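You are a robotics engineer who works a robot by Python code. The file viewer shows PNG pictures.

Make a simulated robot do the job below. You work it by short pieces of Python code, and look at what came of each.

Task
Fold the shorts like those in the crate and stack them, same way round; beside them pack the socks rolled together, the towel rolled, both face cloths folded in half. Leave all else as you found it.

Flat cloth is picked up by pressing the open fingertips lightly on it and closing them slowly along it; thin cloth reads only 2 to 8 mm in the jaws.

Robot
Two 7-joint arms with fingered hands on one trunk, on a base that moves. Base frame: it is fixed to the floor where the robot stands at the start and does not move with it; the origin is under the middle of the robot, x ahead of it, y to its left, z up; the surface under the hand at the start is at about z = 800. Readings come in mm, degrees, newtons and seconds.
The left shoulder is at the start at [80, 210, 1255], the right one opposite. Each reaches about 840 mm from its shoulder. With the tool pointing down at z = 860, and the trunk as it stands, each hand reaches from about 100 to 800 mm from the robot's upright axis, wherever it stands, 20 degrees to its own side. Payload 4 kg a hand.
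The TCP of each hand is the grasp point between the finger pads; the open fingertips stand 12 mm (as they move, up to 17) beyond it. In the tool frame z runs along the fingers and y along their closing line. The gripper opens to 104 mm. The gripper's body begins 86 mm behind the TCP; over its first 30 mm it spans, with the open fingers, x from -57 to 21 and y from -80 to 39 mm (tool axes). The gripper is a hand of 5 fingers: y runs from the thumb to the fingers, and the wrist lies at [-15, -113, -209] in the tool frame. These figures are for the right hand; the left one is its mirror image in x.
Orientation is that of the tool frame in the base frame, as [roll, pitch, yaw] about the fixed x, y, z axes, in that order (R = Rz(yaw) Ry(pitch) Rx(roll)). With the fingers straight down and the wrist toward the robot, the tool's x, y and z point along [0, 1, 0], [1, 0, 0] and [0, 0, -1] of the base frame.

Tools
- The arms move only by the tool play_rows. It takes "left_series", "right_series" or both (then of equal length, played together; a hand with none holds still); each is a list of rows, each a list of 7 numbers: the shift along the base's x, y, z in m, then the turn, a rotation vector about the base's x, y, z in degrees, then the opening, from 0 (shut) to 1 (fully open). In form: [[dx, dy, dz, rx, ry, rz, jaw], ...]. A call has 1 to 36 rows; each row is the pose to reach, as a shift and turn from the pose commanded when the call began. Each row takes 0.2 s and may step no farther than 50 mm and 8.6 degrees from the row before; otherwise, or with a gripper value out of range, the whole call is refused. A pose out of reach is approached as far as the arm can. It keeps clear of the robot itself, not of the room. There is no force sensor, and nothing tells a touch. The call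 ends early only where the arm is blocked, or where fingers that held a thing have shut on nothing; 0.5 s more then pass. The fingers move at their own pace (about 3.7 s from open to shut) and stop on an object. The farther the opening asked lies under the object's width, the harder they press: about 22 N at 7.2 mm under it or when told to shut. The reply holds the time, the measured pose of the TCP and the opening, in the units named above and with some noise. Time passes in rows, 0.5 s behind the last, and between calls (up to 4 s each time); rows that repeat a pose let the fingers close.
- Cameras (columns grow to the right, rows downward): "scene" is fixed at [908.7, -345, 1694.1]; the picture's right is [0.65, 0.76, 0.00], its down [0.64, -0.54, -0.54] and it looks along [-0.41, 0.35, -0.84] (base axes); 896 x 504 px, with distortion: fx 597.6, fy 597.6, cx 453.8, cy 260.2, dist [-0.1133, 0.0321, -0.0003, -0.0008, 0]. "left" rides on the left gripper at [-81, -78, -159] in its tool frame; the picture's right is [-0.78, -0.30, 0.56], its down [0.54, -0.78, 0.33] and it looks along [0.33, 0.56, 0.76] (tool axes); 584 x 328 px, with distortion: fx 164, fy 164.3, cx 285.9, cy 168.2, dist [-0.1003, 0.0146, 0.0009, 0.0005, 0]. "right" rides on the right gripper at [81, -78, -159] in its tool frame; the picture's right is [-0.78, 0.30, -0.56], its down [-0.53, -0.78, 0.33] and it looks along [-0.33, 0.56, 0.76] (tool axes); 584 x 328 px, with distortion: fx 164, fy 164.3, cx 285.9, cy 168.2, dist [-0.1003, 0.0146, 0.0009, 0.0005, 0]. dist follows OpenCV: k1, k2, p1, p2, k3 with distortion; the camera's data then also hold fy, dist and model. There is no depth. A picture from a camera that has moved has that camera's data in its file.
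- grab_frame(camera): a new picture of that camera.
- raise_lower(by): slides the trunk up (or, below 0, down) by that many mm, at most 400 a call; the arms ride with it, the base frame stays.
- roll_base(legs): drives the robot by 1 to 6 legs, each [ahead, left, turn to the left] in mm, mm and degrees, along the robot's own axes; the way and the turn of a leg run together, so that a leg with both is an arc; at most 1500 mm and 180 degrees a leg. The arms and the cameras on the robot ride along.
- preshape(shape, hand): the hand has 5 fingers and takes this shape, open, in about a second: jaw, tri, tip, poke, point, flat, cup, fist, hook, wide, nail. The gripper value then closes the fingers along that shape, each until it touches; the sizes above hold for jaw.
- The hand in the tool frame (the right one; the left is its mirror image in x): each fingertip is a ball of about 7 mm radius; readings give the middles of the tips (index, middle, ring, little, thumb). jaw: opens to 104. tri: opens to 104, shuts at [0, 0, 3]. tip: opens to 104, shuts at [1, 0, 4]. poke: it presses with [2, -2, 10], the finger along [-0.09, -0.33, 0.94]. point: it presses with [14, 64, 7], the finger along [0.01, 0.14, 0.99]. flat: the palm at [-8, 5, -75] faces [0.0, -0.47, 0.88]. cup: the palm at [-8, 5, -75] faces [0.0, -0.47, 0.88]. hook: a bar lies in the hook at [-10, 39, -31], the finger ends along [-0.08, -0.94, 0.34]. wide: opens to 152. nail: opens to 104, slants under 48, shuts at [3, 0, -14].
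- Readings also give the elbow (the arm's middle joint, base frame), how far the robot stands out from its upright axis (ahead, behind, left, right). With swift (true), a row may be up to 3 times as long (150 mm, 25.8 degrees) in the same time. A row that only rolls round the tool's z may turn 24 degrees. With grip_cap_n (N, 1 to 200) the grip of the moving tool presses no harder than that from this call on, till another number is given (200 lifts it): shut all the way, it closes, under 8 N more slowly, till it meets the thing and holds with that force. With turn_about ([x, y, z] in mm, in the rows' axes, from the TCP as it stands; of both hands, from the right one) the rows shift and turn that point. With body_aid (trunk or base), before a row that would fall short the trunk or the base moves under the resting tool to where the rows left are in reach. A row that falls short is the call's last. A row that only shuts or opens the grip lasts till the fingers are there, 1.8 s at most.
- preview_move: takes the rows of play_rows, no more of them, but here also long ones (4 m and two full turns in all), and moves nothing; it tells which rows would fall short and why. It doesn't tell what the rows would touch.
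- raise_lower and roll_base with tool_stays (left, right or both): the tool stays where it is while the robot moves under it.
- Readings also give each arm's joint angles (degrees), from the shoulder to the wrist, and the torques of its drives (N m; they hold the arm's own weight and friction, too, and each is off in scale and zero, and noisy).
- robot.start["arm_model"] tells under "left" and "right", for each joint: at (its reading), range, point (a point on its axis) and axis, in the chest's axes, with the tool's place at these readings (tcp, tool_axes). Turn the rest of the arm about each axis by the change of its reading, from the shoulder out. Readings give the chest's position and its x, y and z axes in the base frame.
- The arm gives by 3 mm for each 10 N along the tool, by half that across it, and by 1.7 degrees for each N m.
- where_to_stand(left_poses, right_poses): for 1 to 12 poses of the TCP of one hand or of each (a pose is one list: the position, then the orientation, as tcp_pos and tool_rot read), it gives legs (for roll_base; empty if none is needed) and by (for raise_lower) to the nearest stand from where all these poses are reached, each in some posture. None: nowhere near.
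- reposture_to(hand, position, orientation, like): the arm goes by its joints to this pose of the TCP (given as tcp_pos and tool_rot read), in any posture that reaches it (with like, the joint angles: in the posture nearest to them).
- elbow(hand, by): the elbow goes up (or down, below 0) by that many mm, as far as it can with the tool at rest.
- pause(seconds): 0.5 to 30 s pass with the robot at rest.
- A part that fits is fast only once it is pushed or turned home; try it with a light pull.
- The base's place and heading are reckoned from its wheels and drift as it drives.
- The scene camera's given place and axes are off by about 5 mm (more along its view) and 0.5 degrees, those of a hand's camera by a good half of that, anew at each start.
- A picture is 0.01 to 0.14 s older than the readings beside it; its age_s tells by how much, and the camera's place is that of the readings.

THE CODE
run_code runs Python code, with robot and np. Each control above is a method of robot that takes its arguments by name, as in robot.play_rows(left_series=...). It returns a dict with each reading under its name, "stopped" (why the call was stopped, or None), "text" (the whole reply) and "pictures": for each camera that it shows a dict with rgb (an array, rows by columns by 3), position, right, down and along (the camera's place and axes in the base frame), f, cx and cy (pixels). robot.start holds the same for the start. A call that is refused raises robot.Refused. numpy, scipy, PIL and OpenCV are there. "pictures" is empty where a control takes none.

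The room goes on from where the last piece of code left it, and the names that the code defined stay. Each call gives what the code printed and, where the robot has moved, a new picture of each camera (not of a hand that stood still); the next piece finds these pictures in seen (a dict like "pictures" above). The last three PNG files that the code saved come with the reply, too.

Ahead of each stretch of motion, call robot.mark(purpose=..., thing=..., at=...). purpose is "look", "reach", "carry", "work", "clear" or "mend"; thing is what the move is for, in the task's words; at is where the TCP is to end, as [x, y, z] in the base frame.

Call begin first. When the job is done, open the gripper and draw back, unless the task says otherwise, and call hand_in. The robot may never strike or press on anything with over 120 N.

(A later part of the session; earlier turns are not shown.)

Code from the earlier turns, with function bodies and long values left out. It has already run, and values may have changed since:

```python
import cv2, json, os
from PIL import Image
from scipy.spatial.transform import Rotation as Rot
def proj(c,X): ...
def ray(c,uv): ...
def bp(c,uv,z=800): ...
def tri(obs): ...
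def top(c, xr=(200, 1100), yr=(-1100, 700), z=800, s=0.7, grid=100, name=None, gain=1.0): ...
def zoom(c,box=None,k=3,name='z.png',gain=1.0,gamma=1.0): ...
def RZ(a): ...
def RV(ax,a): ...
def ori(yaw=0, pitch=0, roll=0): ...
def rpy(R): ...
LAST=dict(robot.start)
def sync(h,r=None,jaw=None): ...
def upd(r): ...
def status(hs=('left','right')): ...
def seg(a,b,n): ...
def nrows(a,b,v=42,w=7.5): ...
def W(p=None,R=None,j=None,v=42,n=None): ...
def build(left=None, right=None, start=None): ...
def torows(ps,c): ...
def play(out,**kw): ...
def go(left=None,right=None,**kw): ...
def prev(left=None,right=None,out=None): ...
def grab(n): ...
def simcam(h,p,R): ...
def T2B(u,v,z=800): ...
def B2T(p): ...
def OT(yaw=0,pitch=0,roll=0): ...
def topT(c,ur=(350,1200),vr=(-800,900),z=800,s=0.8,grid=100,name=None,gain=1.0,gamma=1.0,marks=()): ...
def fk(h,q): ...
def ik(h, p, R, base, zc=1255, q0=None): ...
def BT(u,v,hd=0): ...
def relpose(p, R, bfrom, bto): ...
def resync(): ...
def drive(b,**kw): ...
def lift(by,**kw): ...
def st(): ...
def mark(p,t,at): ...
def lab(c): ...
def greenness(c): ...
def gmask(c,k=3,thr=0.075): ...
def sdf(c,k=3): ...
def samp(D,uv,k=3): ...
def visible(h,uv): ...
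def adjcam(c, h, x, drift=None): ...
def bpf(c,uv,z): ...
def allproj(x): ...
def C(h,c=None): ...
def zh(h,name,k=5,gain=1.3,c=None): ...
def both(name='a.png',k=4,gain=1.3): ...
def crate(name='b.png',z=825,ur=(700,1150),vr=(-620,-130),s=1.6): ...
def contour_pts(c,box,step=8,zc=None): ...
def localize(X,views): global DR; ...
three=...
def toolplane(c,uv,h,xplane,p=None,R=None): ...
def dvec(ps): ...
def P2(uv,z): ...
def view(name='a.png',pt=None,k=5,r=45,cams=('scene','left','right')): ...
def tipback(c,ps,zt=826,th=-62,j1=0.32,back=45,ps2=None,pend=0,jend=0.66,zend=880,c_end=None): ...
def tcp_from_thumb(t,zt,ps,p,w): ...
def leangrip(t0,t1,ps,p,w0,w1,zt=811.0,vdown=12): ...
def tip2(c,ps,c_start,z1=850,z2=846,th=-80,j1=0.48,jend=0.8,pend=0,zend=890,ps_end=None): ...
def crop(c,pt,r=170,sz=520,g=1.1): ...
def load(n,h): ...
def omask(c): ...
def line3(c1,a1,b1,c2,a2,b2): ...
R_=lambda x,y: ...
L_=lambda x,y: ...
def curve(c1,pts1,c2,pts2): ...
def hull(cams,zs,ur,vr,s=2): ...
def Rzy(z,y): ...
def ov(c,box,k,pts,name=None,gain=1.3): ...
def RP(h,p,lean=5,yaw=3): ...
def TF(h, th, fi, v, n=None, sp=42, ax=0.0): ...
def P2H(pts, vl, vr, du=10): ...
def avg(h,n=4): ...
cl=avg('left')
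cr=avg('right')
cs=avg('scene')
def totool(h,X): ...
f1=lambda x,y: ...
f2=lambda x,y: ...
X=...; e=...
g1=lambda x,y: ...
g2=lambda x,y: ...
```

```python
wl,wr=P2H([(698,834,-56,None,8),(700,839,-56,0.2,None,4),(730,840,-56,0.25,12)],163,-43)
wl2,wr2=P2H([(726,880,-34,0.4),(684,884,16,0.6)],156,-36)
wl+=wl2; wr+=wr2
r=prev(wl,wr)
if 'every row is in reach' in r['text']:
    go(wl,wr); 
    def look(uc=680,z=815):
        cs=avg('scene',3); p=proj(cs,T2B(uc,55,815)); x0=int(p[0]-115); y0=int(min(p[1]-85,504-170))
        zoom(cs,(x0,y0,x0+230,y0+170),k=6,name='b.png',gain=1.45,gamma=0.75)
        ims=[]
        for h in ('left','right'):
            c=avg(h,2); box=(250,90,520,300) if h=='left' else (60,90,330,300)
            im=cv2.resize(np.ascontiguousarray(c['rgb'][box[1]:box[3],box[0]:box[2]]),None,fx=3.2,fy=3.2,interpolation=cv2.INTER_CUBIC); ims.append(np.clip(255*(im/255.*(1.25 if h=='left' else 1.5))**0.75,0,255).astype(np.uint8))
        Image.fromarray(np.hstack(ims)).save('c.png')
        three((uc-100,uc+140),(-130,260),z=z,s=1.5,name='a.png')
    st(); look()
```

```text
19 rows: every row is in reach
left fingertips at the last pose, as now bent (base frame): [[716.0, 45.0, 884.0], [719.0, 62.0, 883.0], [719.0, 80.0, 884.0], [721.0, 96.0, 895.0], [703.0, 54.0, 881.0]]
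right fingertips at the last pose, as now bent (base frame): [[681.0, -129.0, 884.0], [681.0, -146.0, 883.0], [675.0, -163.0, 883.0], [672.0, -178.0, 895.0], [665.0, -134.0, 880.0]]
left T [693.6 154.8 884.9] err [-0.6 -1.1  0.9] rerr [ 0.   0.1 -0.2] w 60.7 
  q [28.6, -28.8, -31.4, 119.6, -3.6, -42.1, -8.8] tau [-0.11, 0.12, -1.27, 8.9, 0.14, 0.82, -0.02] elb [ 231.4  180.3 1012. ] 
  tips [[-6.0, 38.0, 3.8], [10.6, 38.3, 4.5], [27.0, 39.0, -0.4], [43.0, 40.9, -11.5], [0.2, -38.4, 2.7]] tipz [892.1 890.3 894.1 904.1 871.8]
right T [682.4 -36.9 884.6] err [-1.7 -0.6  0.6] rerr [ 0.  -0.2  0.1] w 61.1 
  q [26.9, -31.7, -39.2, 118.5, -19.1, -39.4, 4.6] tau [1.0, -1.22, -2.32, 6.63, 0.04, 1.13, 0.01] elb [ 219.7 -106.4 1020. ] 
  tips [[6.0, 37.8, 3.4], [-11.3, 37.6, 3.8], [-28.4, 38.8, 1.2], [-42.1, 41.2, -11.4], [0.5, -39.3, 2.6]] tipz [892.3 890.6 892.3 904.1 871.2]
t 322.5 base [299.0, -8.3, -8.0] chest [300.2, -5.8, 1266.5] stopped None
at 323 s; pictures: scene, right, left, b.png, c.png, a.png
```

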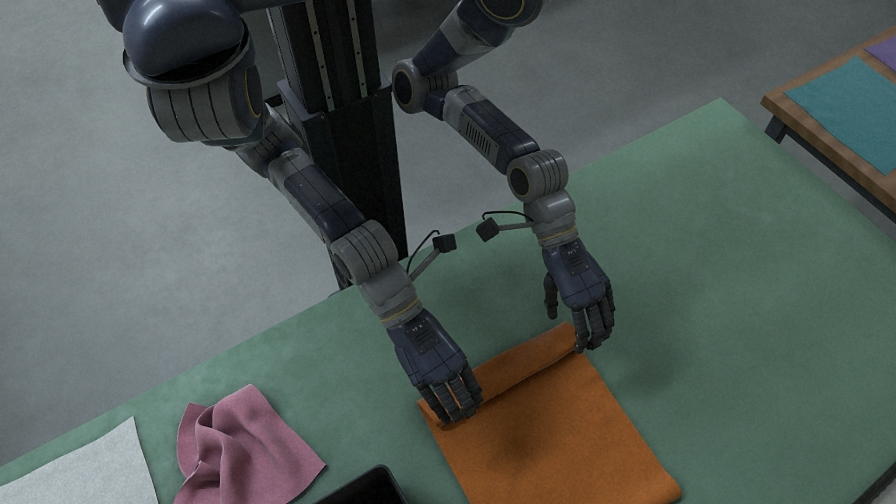

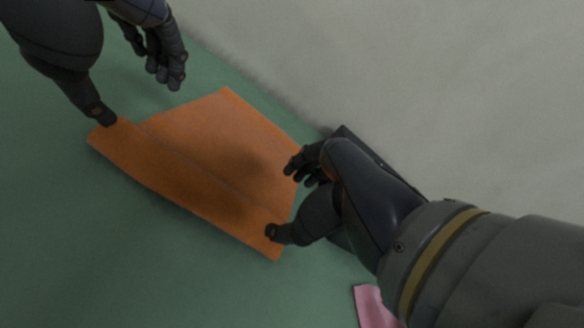

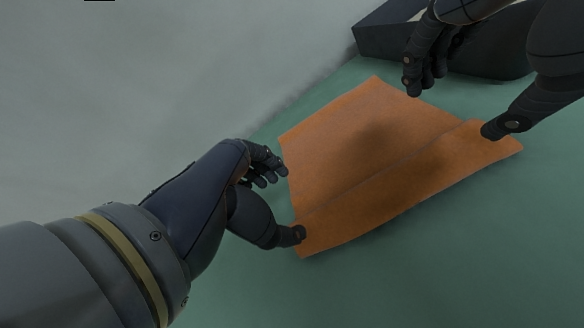

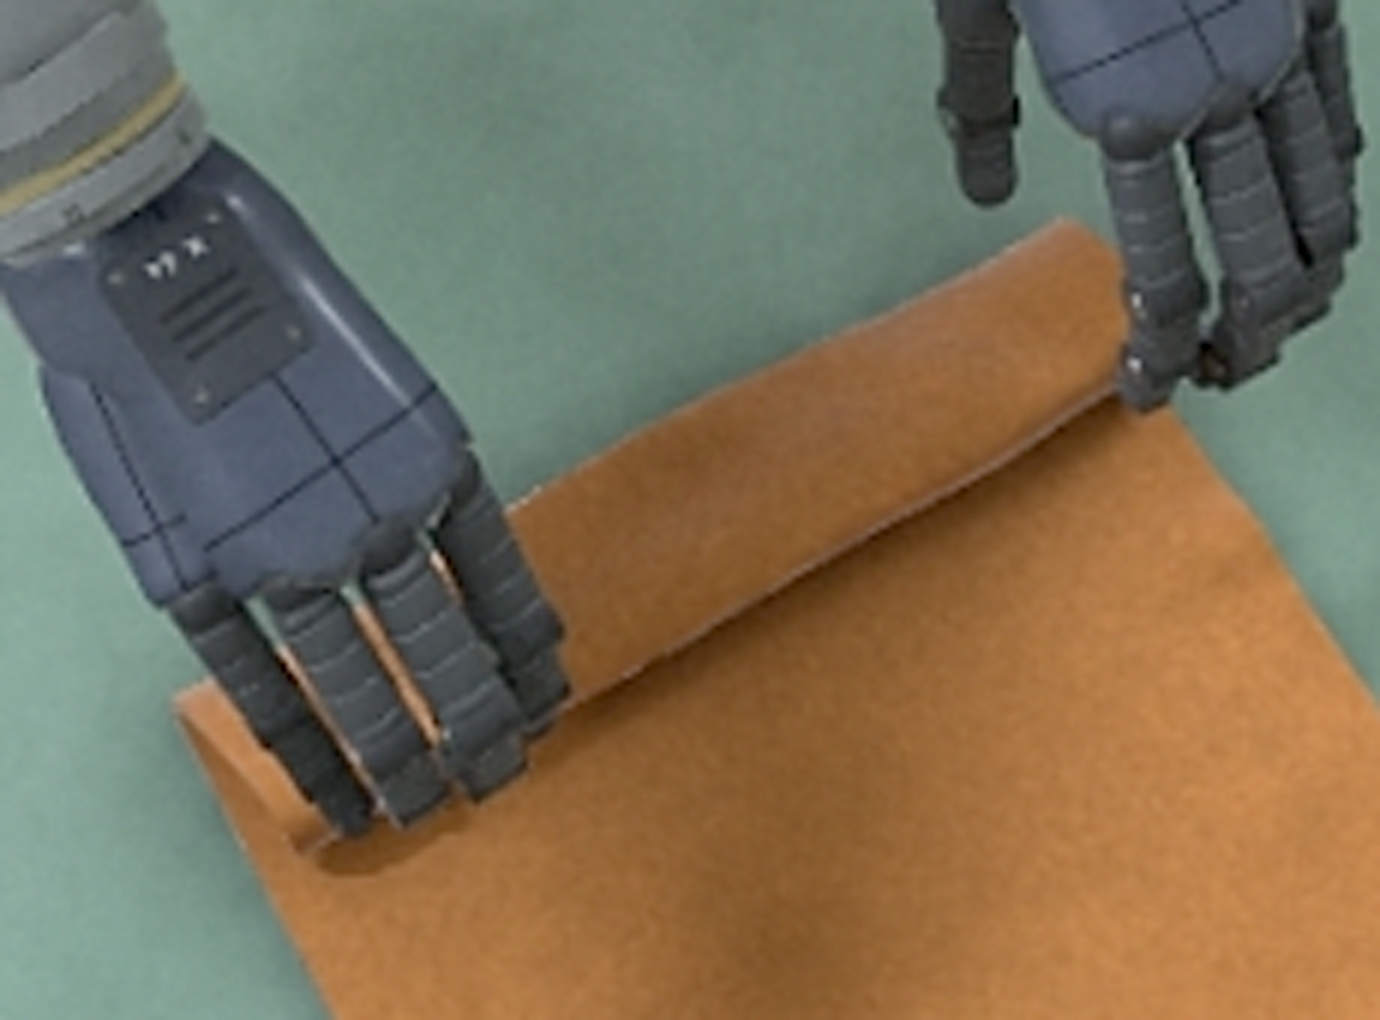

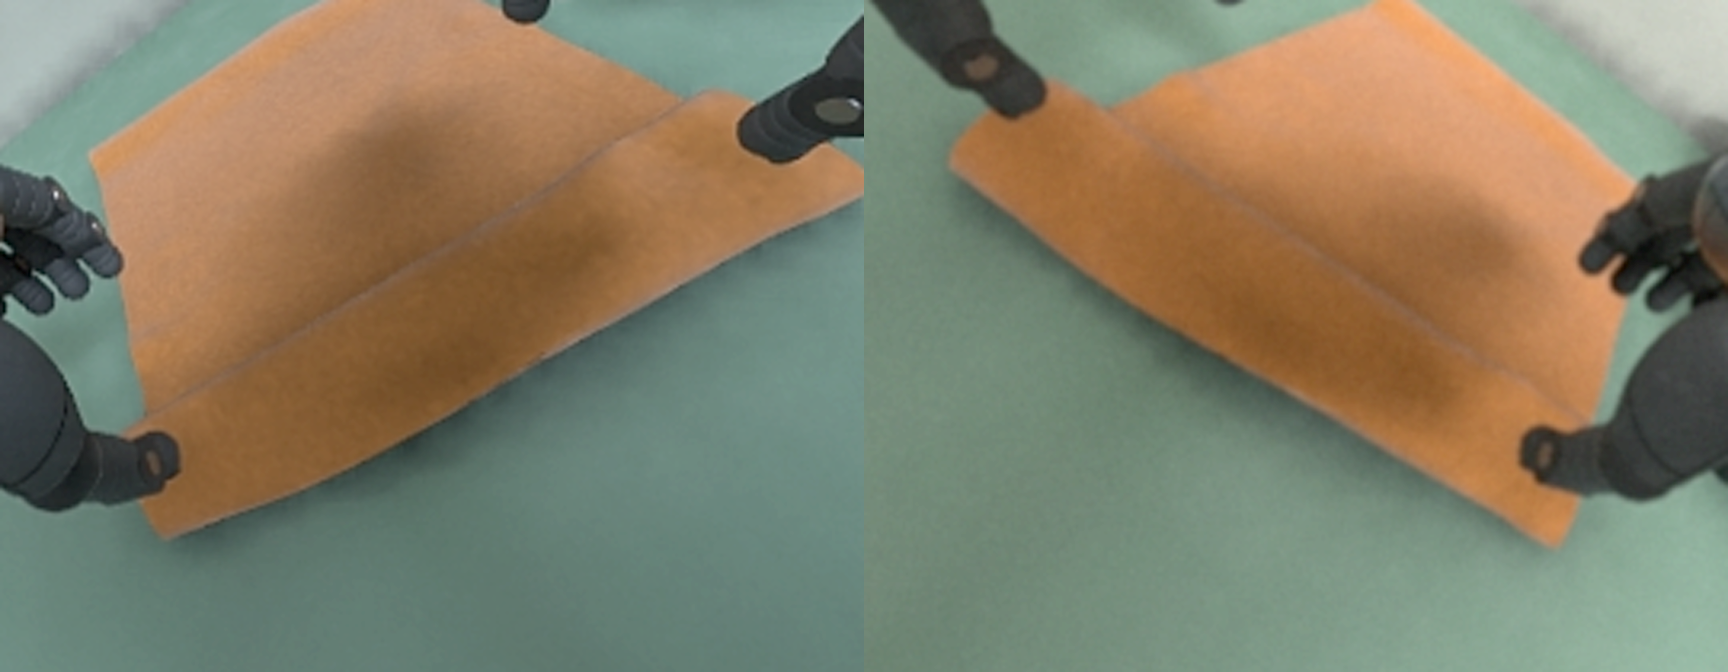

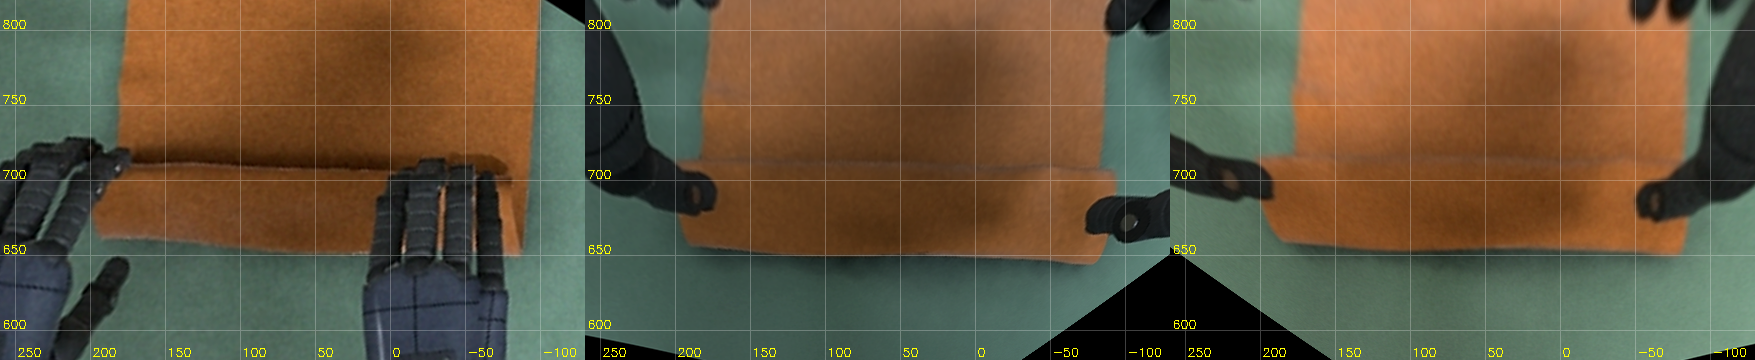

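```python
three((620,1040),(-150,240),z=804,s=1.5,name='a.png')
```

```text
at 323 s; pictures: a.png
```

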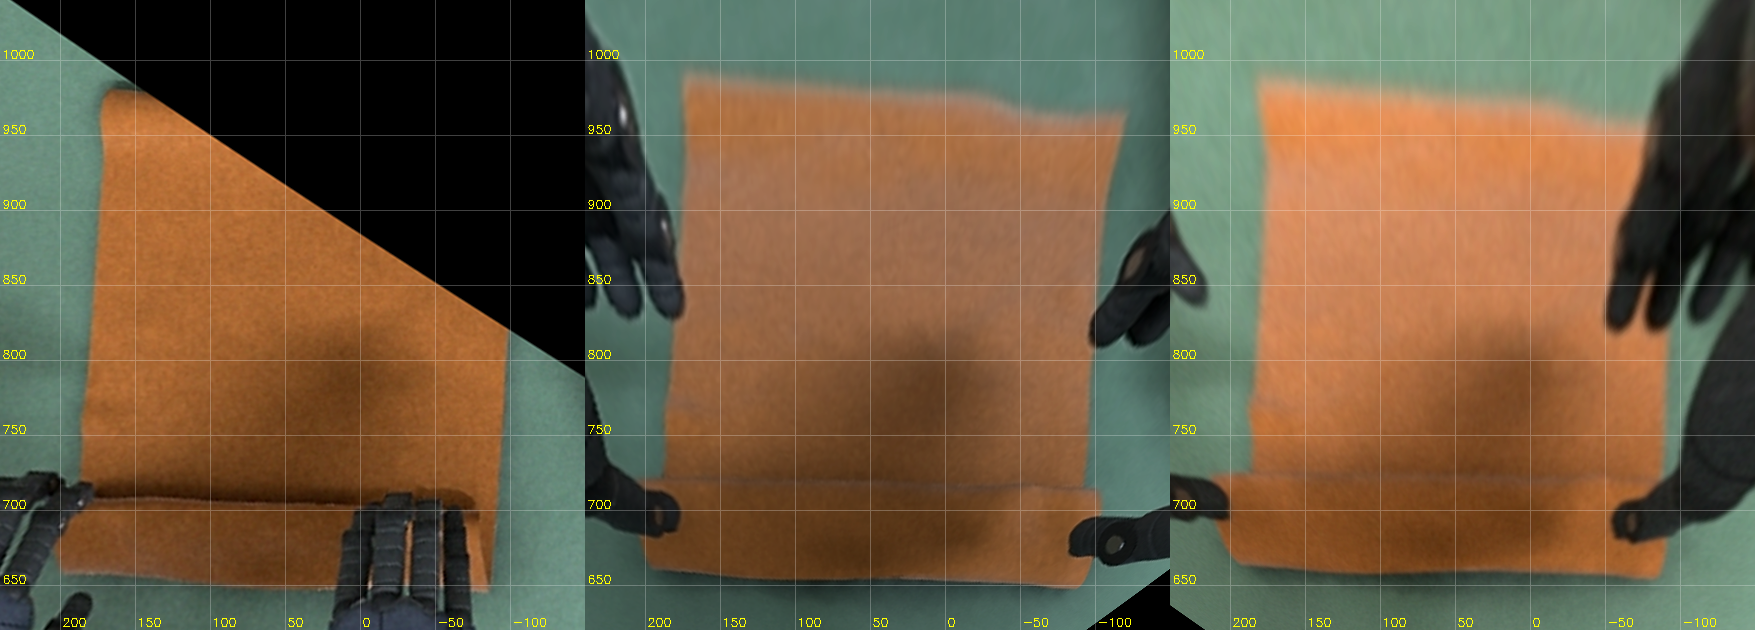

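```python
def pinch2(nl,nr,vl,vr,d=33,zf=819,hz=0):
    out=[]
    for h,n,v in (('left',nl,vl),('right',nr,vr)):
        out.append([TF(h,(n-13,830+hz),(n+d+3,845+hz),v,sp=14),TF(h,(n-12,808.7),(n+d+1,zf+1),v,sp=8),TF(h,(n+3,809.5),(n+d,zf),v,n=4),TF(h,(n+d-23,816),(n+d-2,zf+0.5),v,n=2),W(j=0,n=4)])
    return out
wl,wr=pinch2(657,648,156,-38)
go(wl,wr,grip_cap_n=10); st(); look()
```

```text
left T [676.5 155.2 822.7] err [-0.6 -1.   1.6] rerr [ 0.2  0.1 -0.2] w 6.3 
  q [27.9, -28.5, -28.5, 111.3, -2.3, -40.3, -9.1] tau [-0.25, -0.25, -0.98, 8.31, 0.02, 0.7, -0.03] elb [ 232.2  181.4 1011. ] 
  tips [[-6.7, 8.0, 4.5], [10.8, 10.0, 3.0], [28.0, 5.6, 1.6], [41.9, 5.8, -11.9], [-1.3, -9.5, 2.5]] tipz [820.1 820.5 819.9 832.2 818.8]
right T [667.4 -38.4 821.6] err [-0.5  0.   0.5] rerr [ 0.  -0.2  0.1] w 12.5 
  q [25.5, -30.3, -35.1, 110.0, -16.2, -37.7, 5.2] tau [0.46, -1.13, -1.56, 6.27, 0.1, 0.78, -0.08] elb [ 223.5 -111.9 1016. ] 
  tips [[6.7, 10.4, 3.0], [-10.4, 12.1, 3.3], [-27.8, 7.8, 0.8], [-42.4, 9.7, -12.0], [1.1, -6.9, 0.9]] tipz [820.9 819.6 819.9 831.7 819.6]
t 327.5 base [299.0, -8.3, -8.0] chest [300.1, -5.8, 1266.5] stopped None
at 328 s; pictures: scene, right, left, b.png, c.png, a.png
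```

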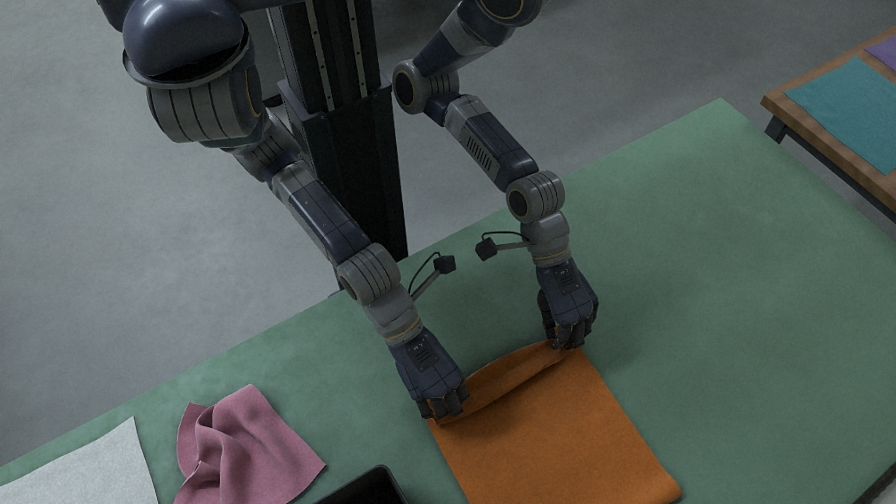

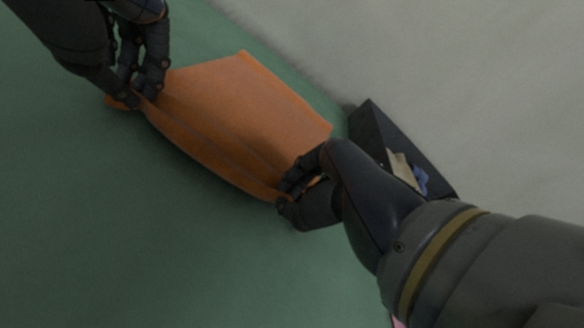

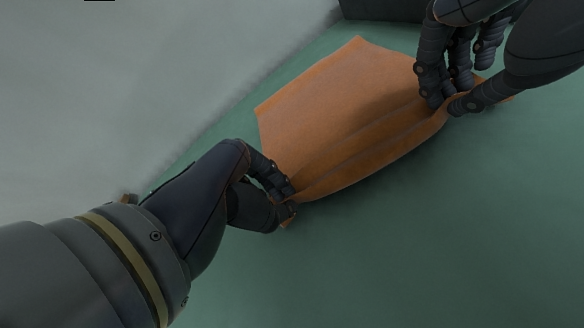

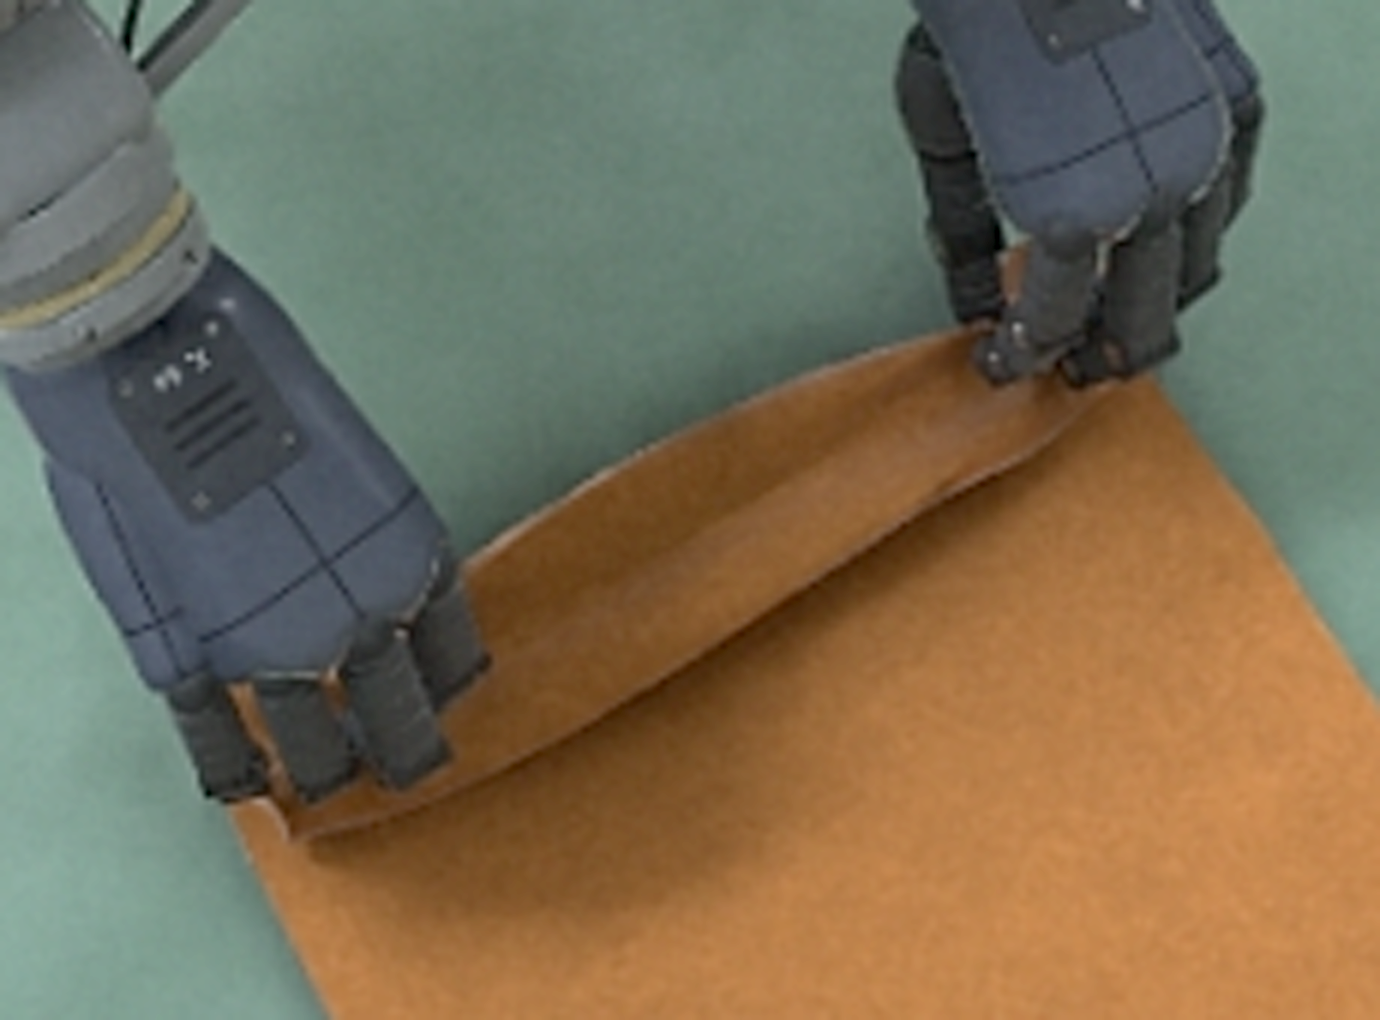

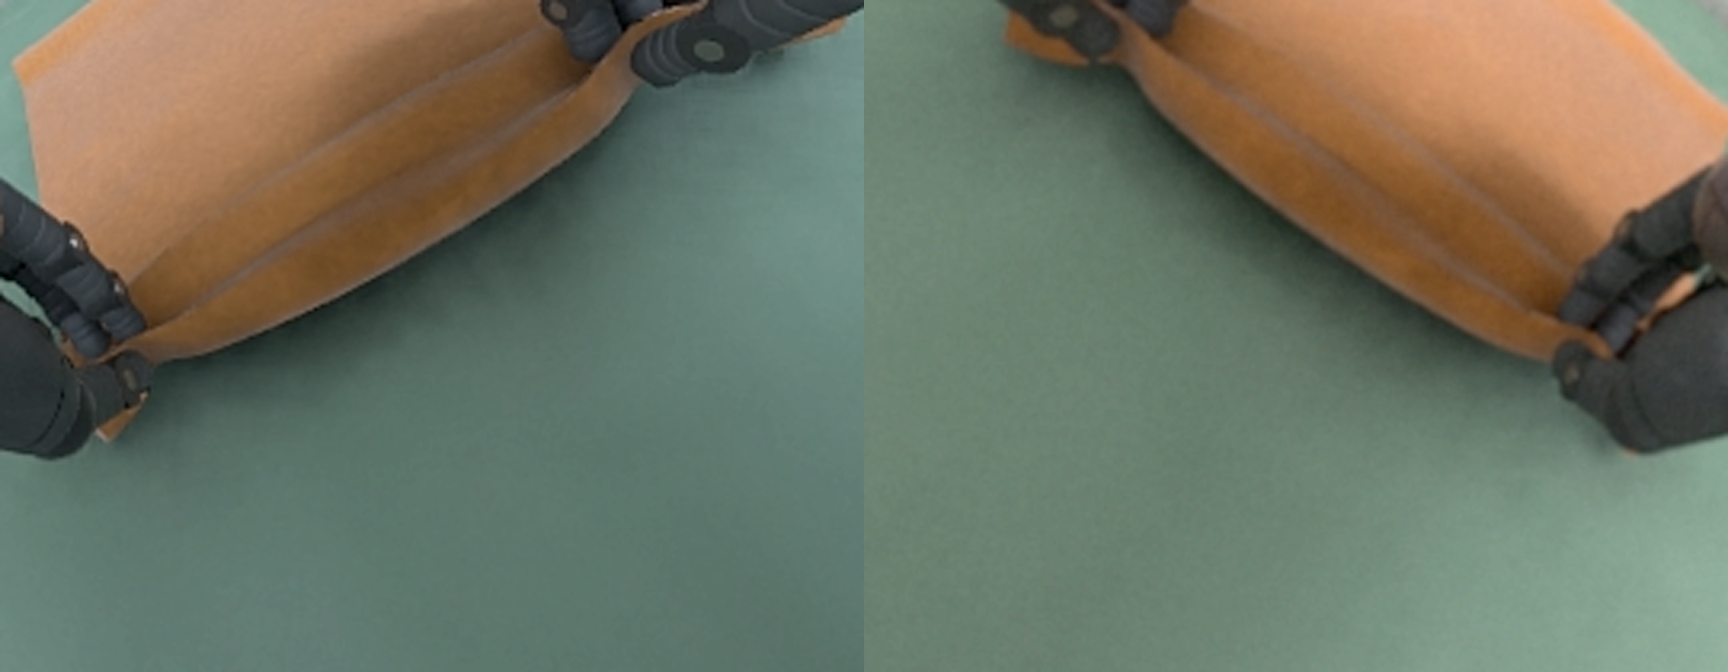

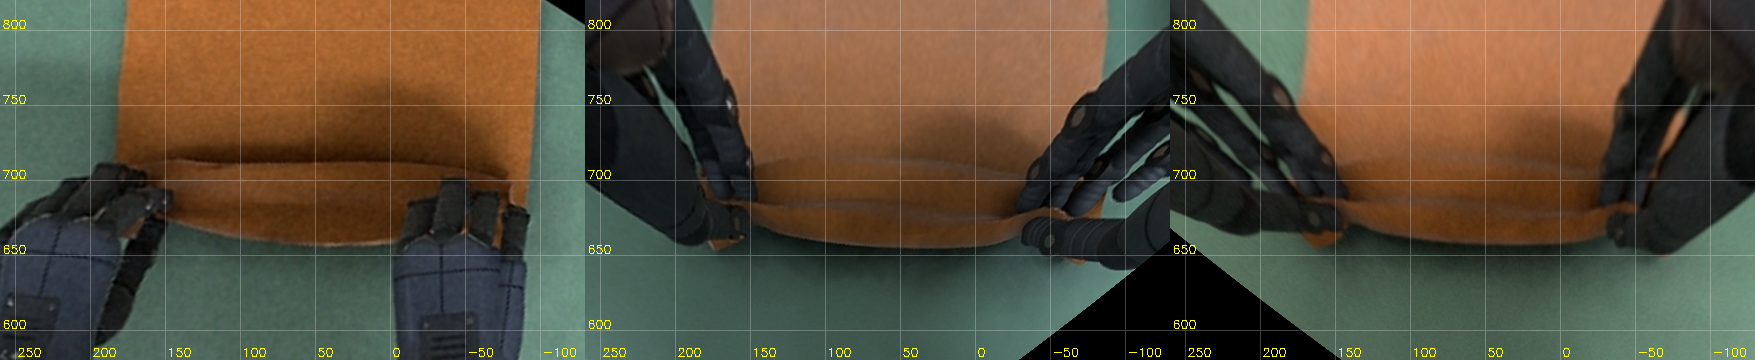

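```python
def P3H(pts,vl,vr,u0,du=12,sl=-0.07):
    wl=[];wr=[]
    for q in pts:
        u,z,p,j,sp,n,dv=(list(q)+[None]*7)[:7]; dv=(dv or 0)+sl*(u-u0)
        wl.append(W(T2B(u+du,vl+dv,z),RP('left',p),j,v=sp or 16,n=n)); wr.append(W(T2B(u,vr+dv,z),RP('right',p),j,v=sp or 16,n=n))
    return wl,wr
wl,wr=P3H([(642,842,3),(617,857,-15),(640,865,-36),(672,857,-52,None,None,None,-2),(698,836,-57,None,12,None,-3),(700,842,-57,0.22,None,4,-3),(730,843,-57,0.27,12,None,-3),(726,886,-34,0.42),(684,888,16,0.6)],157,-39,667)
r=prev(wl,wr)
if 'every row is in reach' in r['text']:
    go(wl,wr); st(); look()
```

```text
33 rows: every row is in reach
left fingertips at the last pose, as now bent (base frame): [[718.0, 45.0, 888.0], [723.0, 61.0, 888.0], [722.0, 79.0, 887.0], [722.0, 94.0, 899.0], [703.0, 53.0, 884.0]]
right fingertips at the last pose, as now bent (base frame): [[682.0, -134.0, 889.0], [682.0, -151.0, 888.0], [676.0, -167.0, 888.0], [674.0, -183.0, 900.0], [664.0, -137.0, 885.0]]
left T [695.4 154.7 889. ] err [-0.8 -1.   1. ] rerr [ 0.2 -0.   0.1] w 61.4 
  q [30.7, -29.0, -33.3, 120.1, -4.3, -42.8, -9.2] tau [-0.34, -0.84, -1.2, 8.77, 0.15, 0.93, 0.02] elb [ 233.3  174.5 1012. ] 
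  tips [[-5.9, 38.2, 3.3], [11.0, 38.4, 4.1], [27.7, 38.6, 0.2], [43.5, 40.7, -12.5], [-0.6, -39.4, 2.7]] tipz [896.7 894.9 897.6 909.3 875.6]
right T [683.7 -41.  887.5] err [-0.4 -0.8 -0.5] rerr [ 0.  -0.1  0. ] w 62.0 
  q [27.5, -31.6, -38.9, 119.2, -17.6, -40.1, 3.0] tau [1.0, -1.4, -2.42, 6.65, 0.02, 1.08, 0.0] elb [ 221.5 -105.1 1019. ] 
  tips [[5.7, 37.5, 4.7], [-12.3, 37.9, 4.1], [-27.1, 39.5, 1.4], [-43.5, 40.8, -12.0], [0.5, -38.7, 3.8]] tipz [893.8 893.2 895.2 907.3 873.2]
t 335.3 base [299.1, -8.3, -8.0] chest [300.2, -5.8, 1266.2] stopped None
at 335 s; pictures: scene, right, left, b.png, c.png, a.png
```

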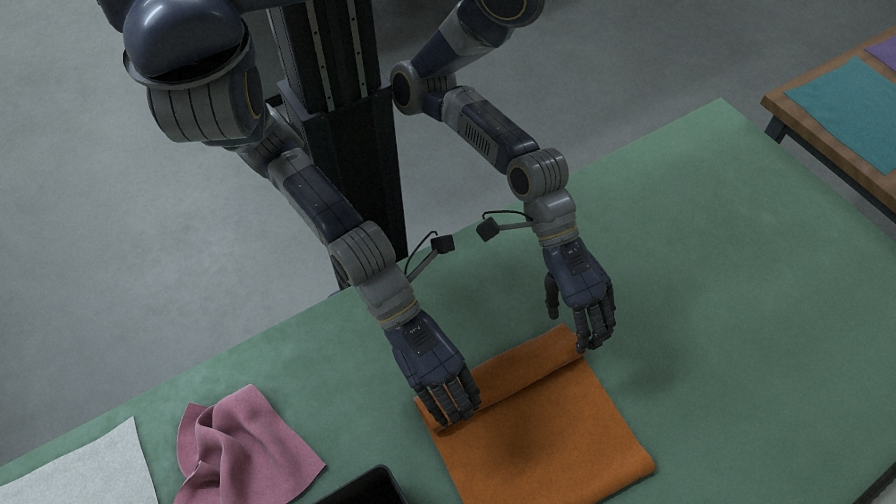

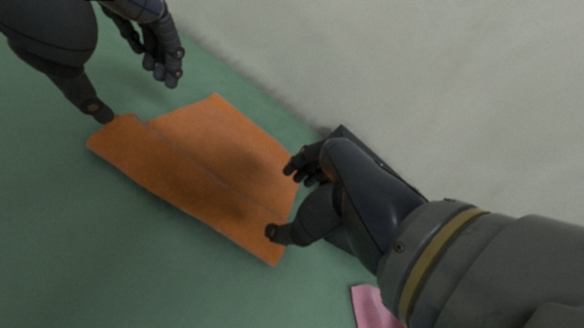

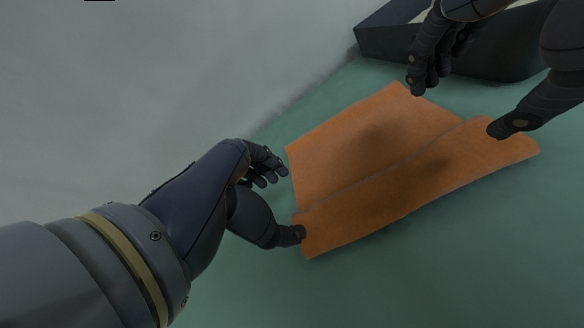

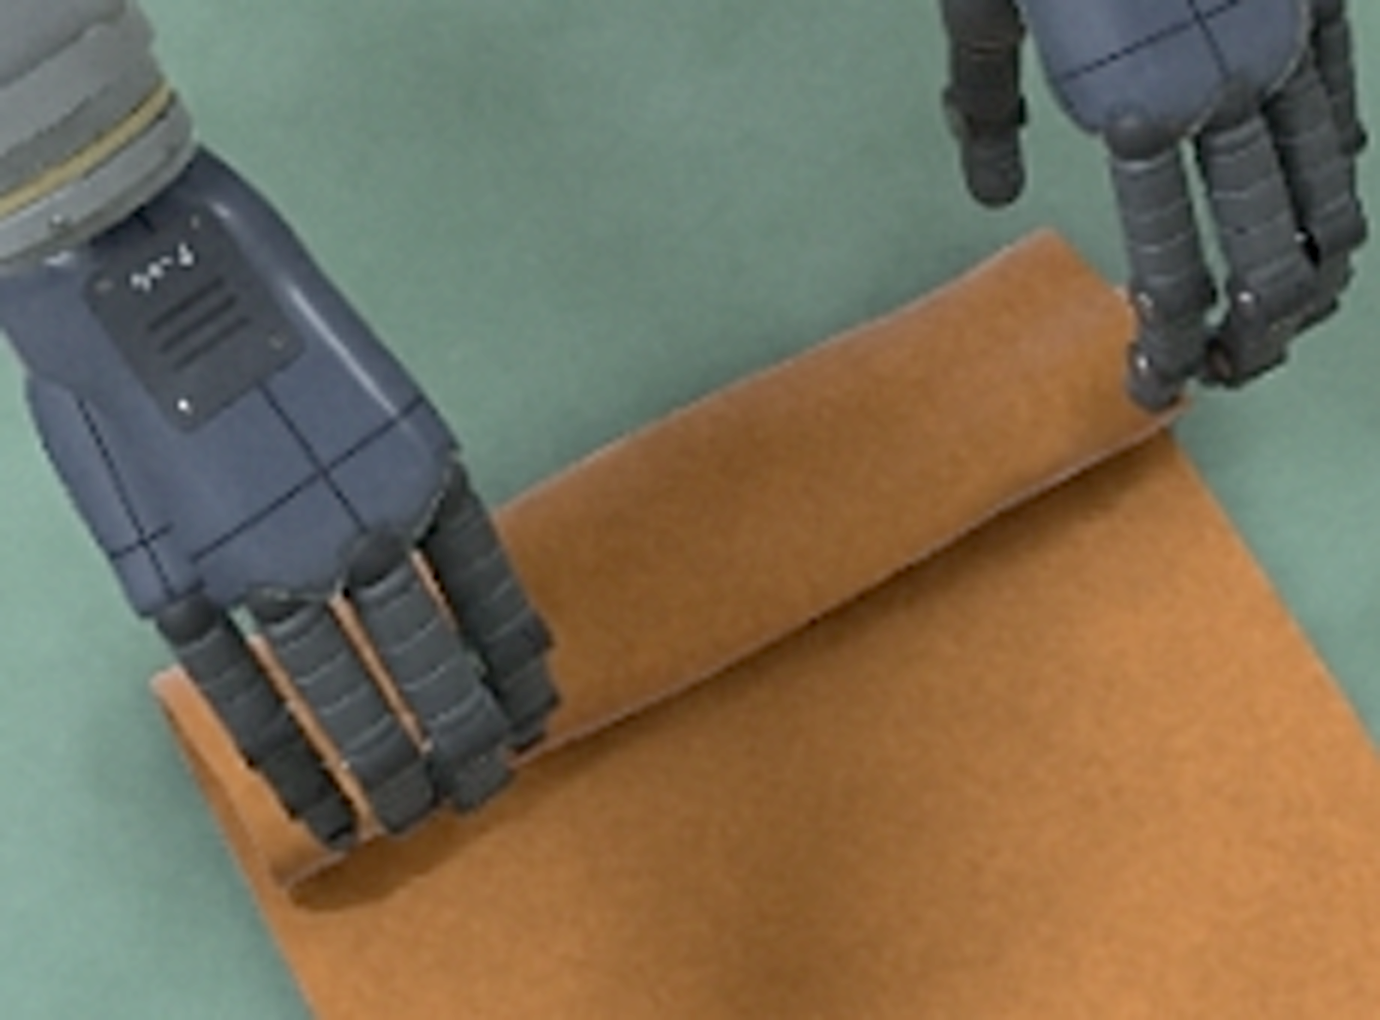

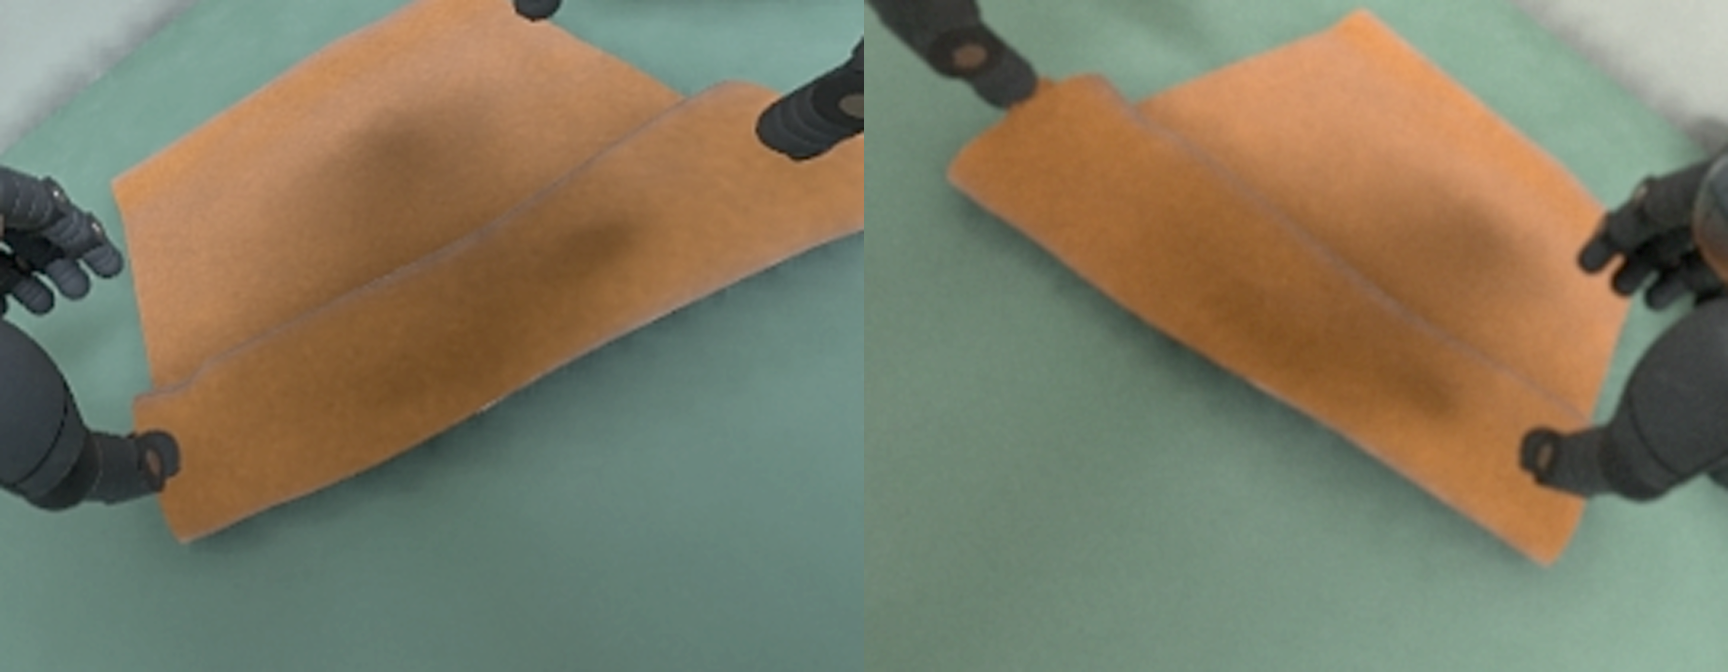

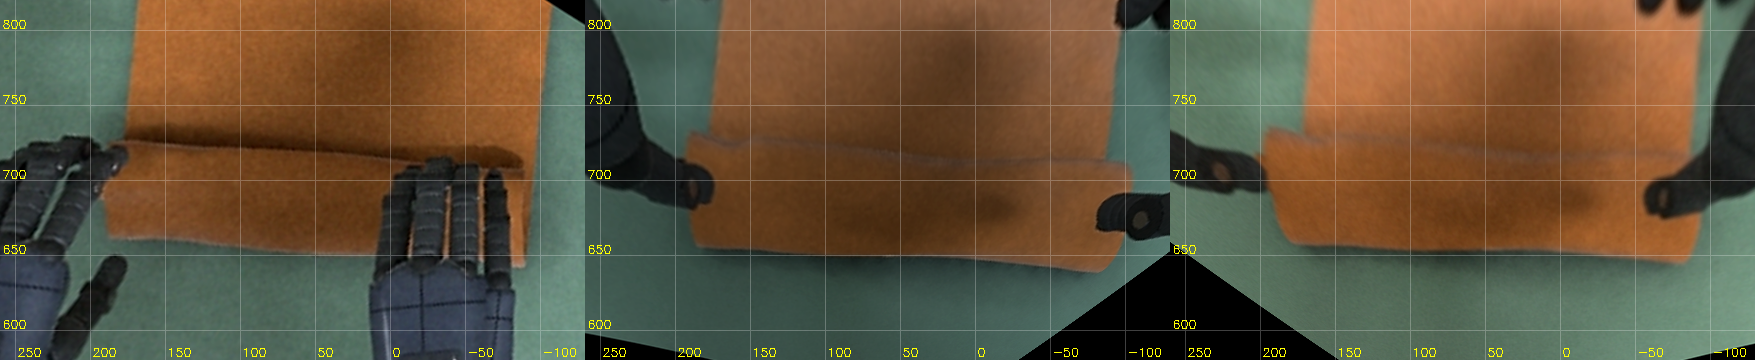

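```python
wl,wr=pinch2(657,645,152,-42,d=39,zf=821,hz=4)
go(wl,wr,grip_cap_n=9); st(); look()
```

```text
left T [682.5 151.  823.2] err [-0.3 -1.3  1.2] rerr [-0.1 -0.1  0.1] w 14.2 
  q [25.5, -30.5, -26.6, 109.6, -1.0, -30.8, -10.2] tau [-0.07, -1.04, -0.89, 8.08, -0.06, 0.62, -0.03] elb [ 221.9  183.  1018. ] 
  tips [[-6.3, 15.1, 3.6], [11.4, 13.8, 2.6], [27.6, 11.1, 0.8], [42.5, 11.8, -12.3], [-0.7, -9.0, 1.6]] tipz [824.  823.4 823.2 835.  819.4]
right T [670.  -42.3 822.8] err [-0.6  0.1  0.8] rerr [ 0.3 -0.2  0.2] w 13.2 
  q [24.0, -33.1, -31.6, 109.2, -14.6, -28.5, 2.6] tau [0.92, -2.35, -1.54, 5.6, -0.06, 0.55, -0.05] elb [ 211.  -109.7 1025. ] 
  tips [[5.6, 13.6, 4.0], [-10.4, 14.0, 3.4], [-28.0, 9.9, 0.1], [-42.6, 10.7, -12.4], [1.6, -8.3, 1.7]] tipz [822.9 822.3 823.1 834.2 819.2]
t 339.8 base [299.0, -8.3, -8.0] chest [300.2, -5.7, 1266.8] stopped None
at 340 s; pictures: scene, right, left, b.png, c.png, a.png
```

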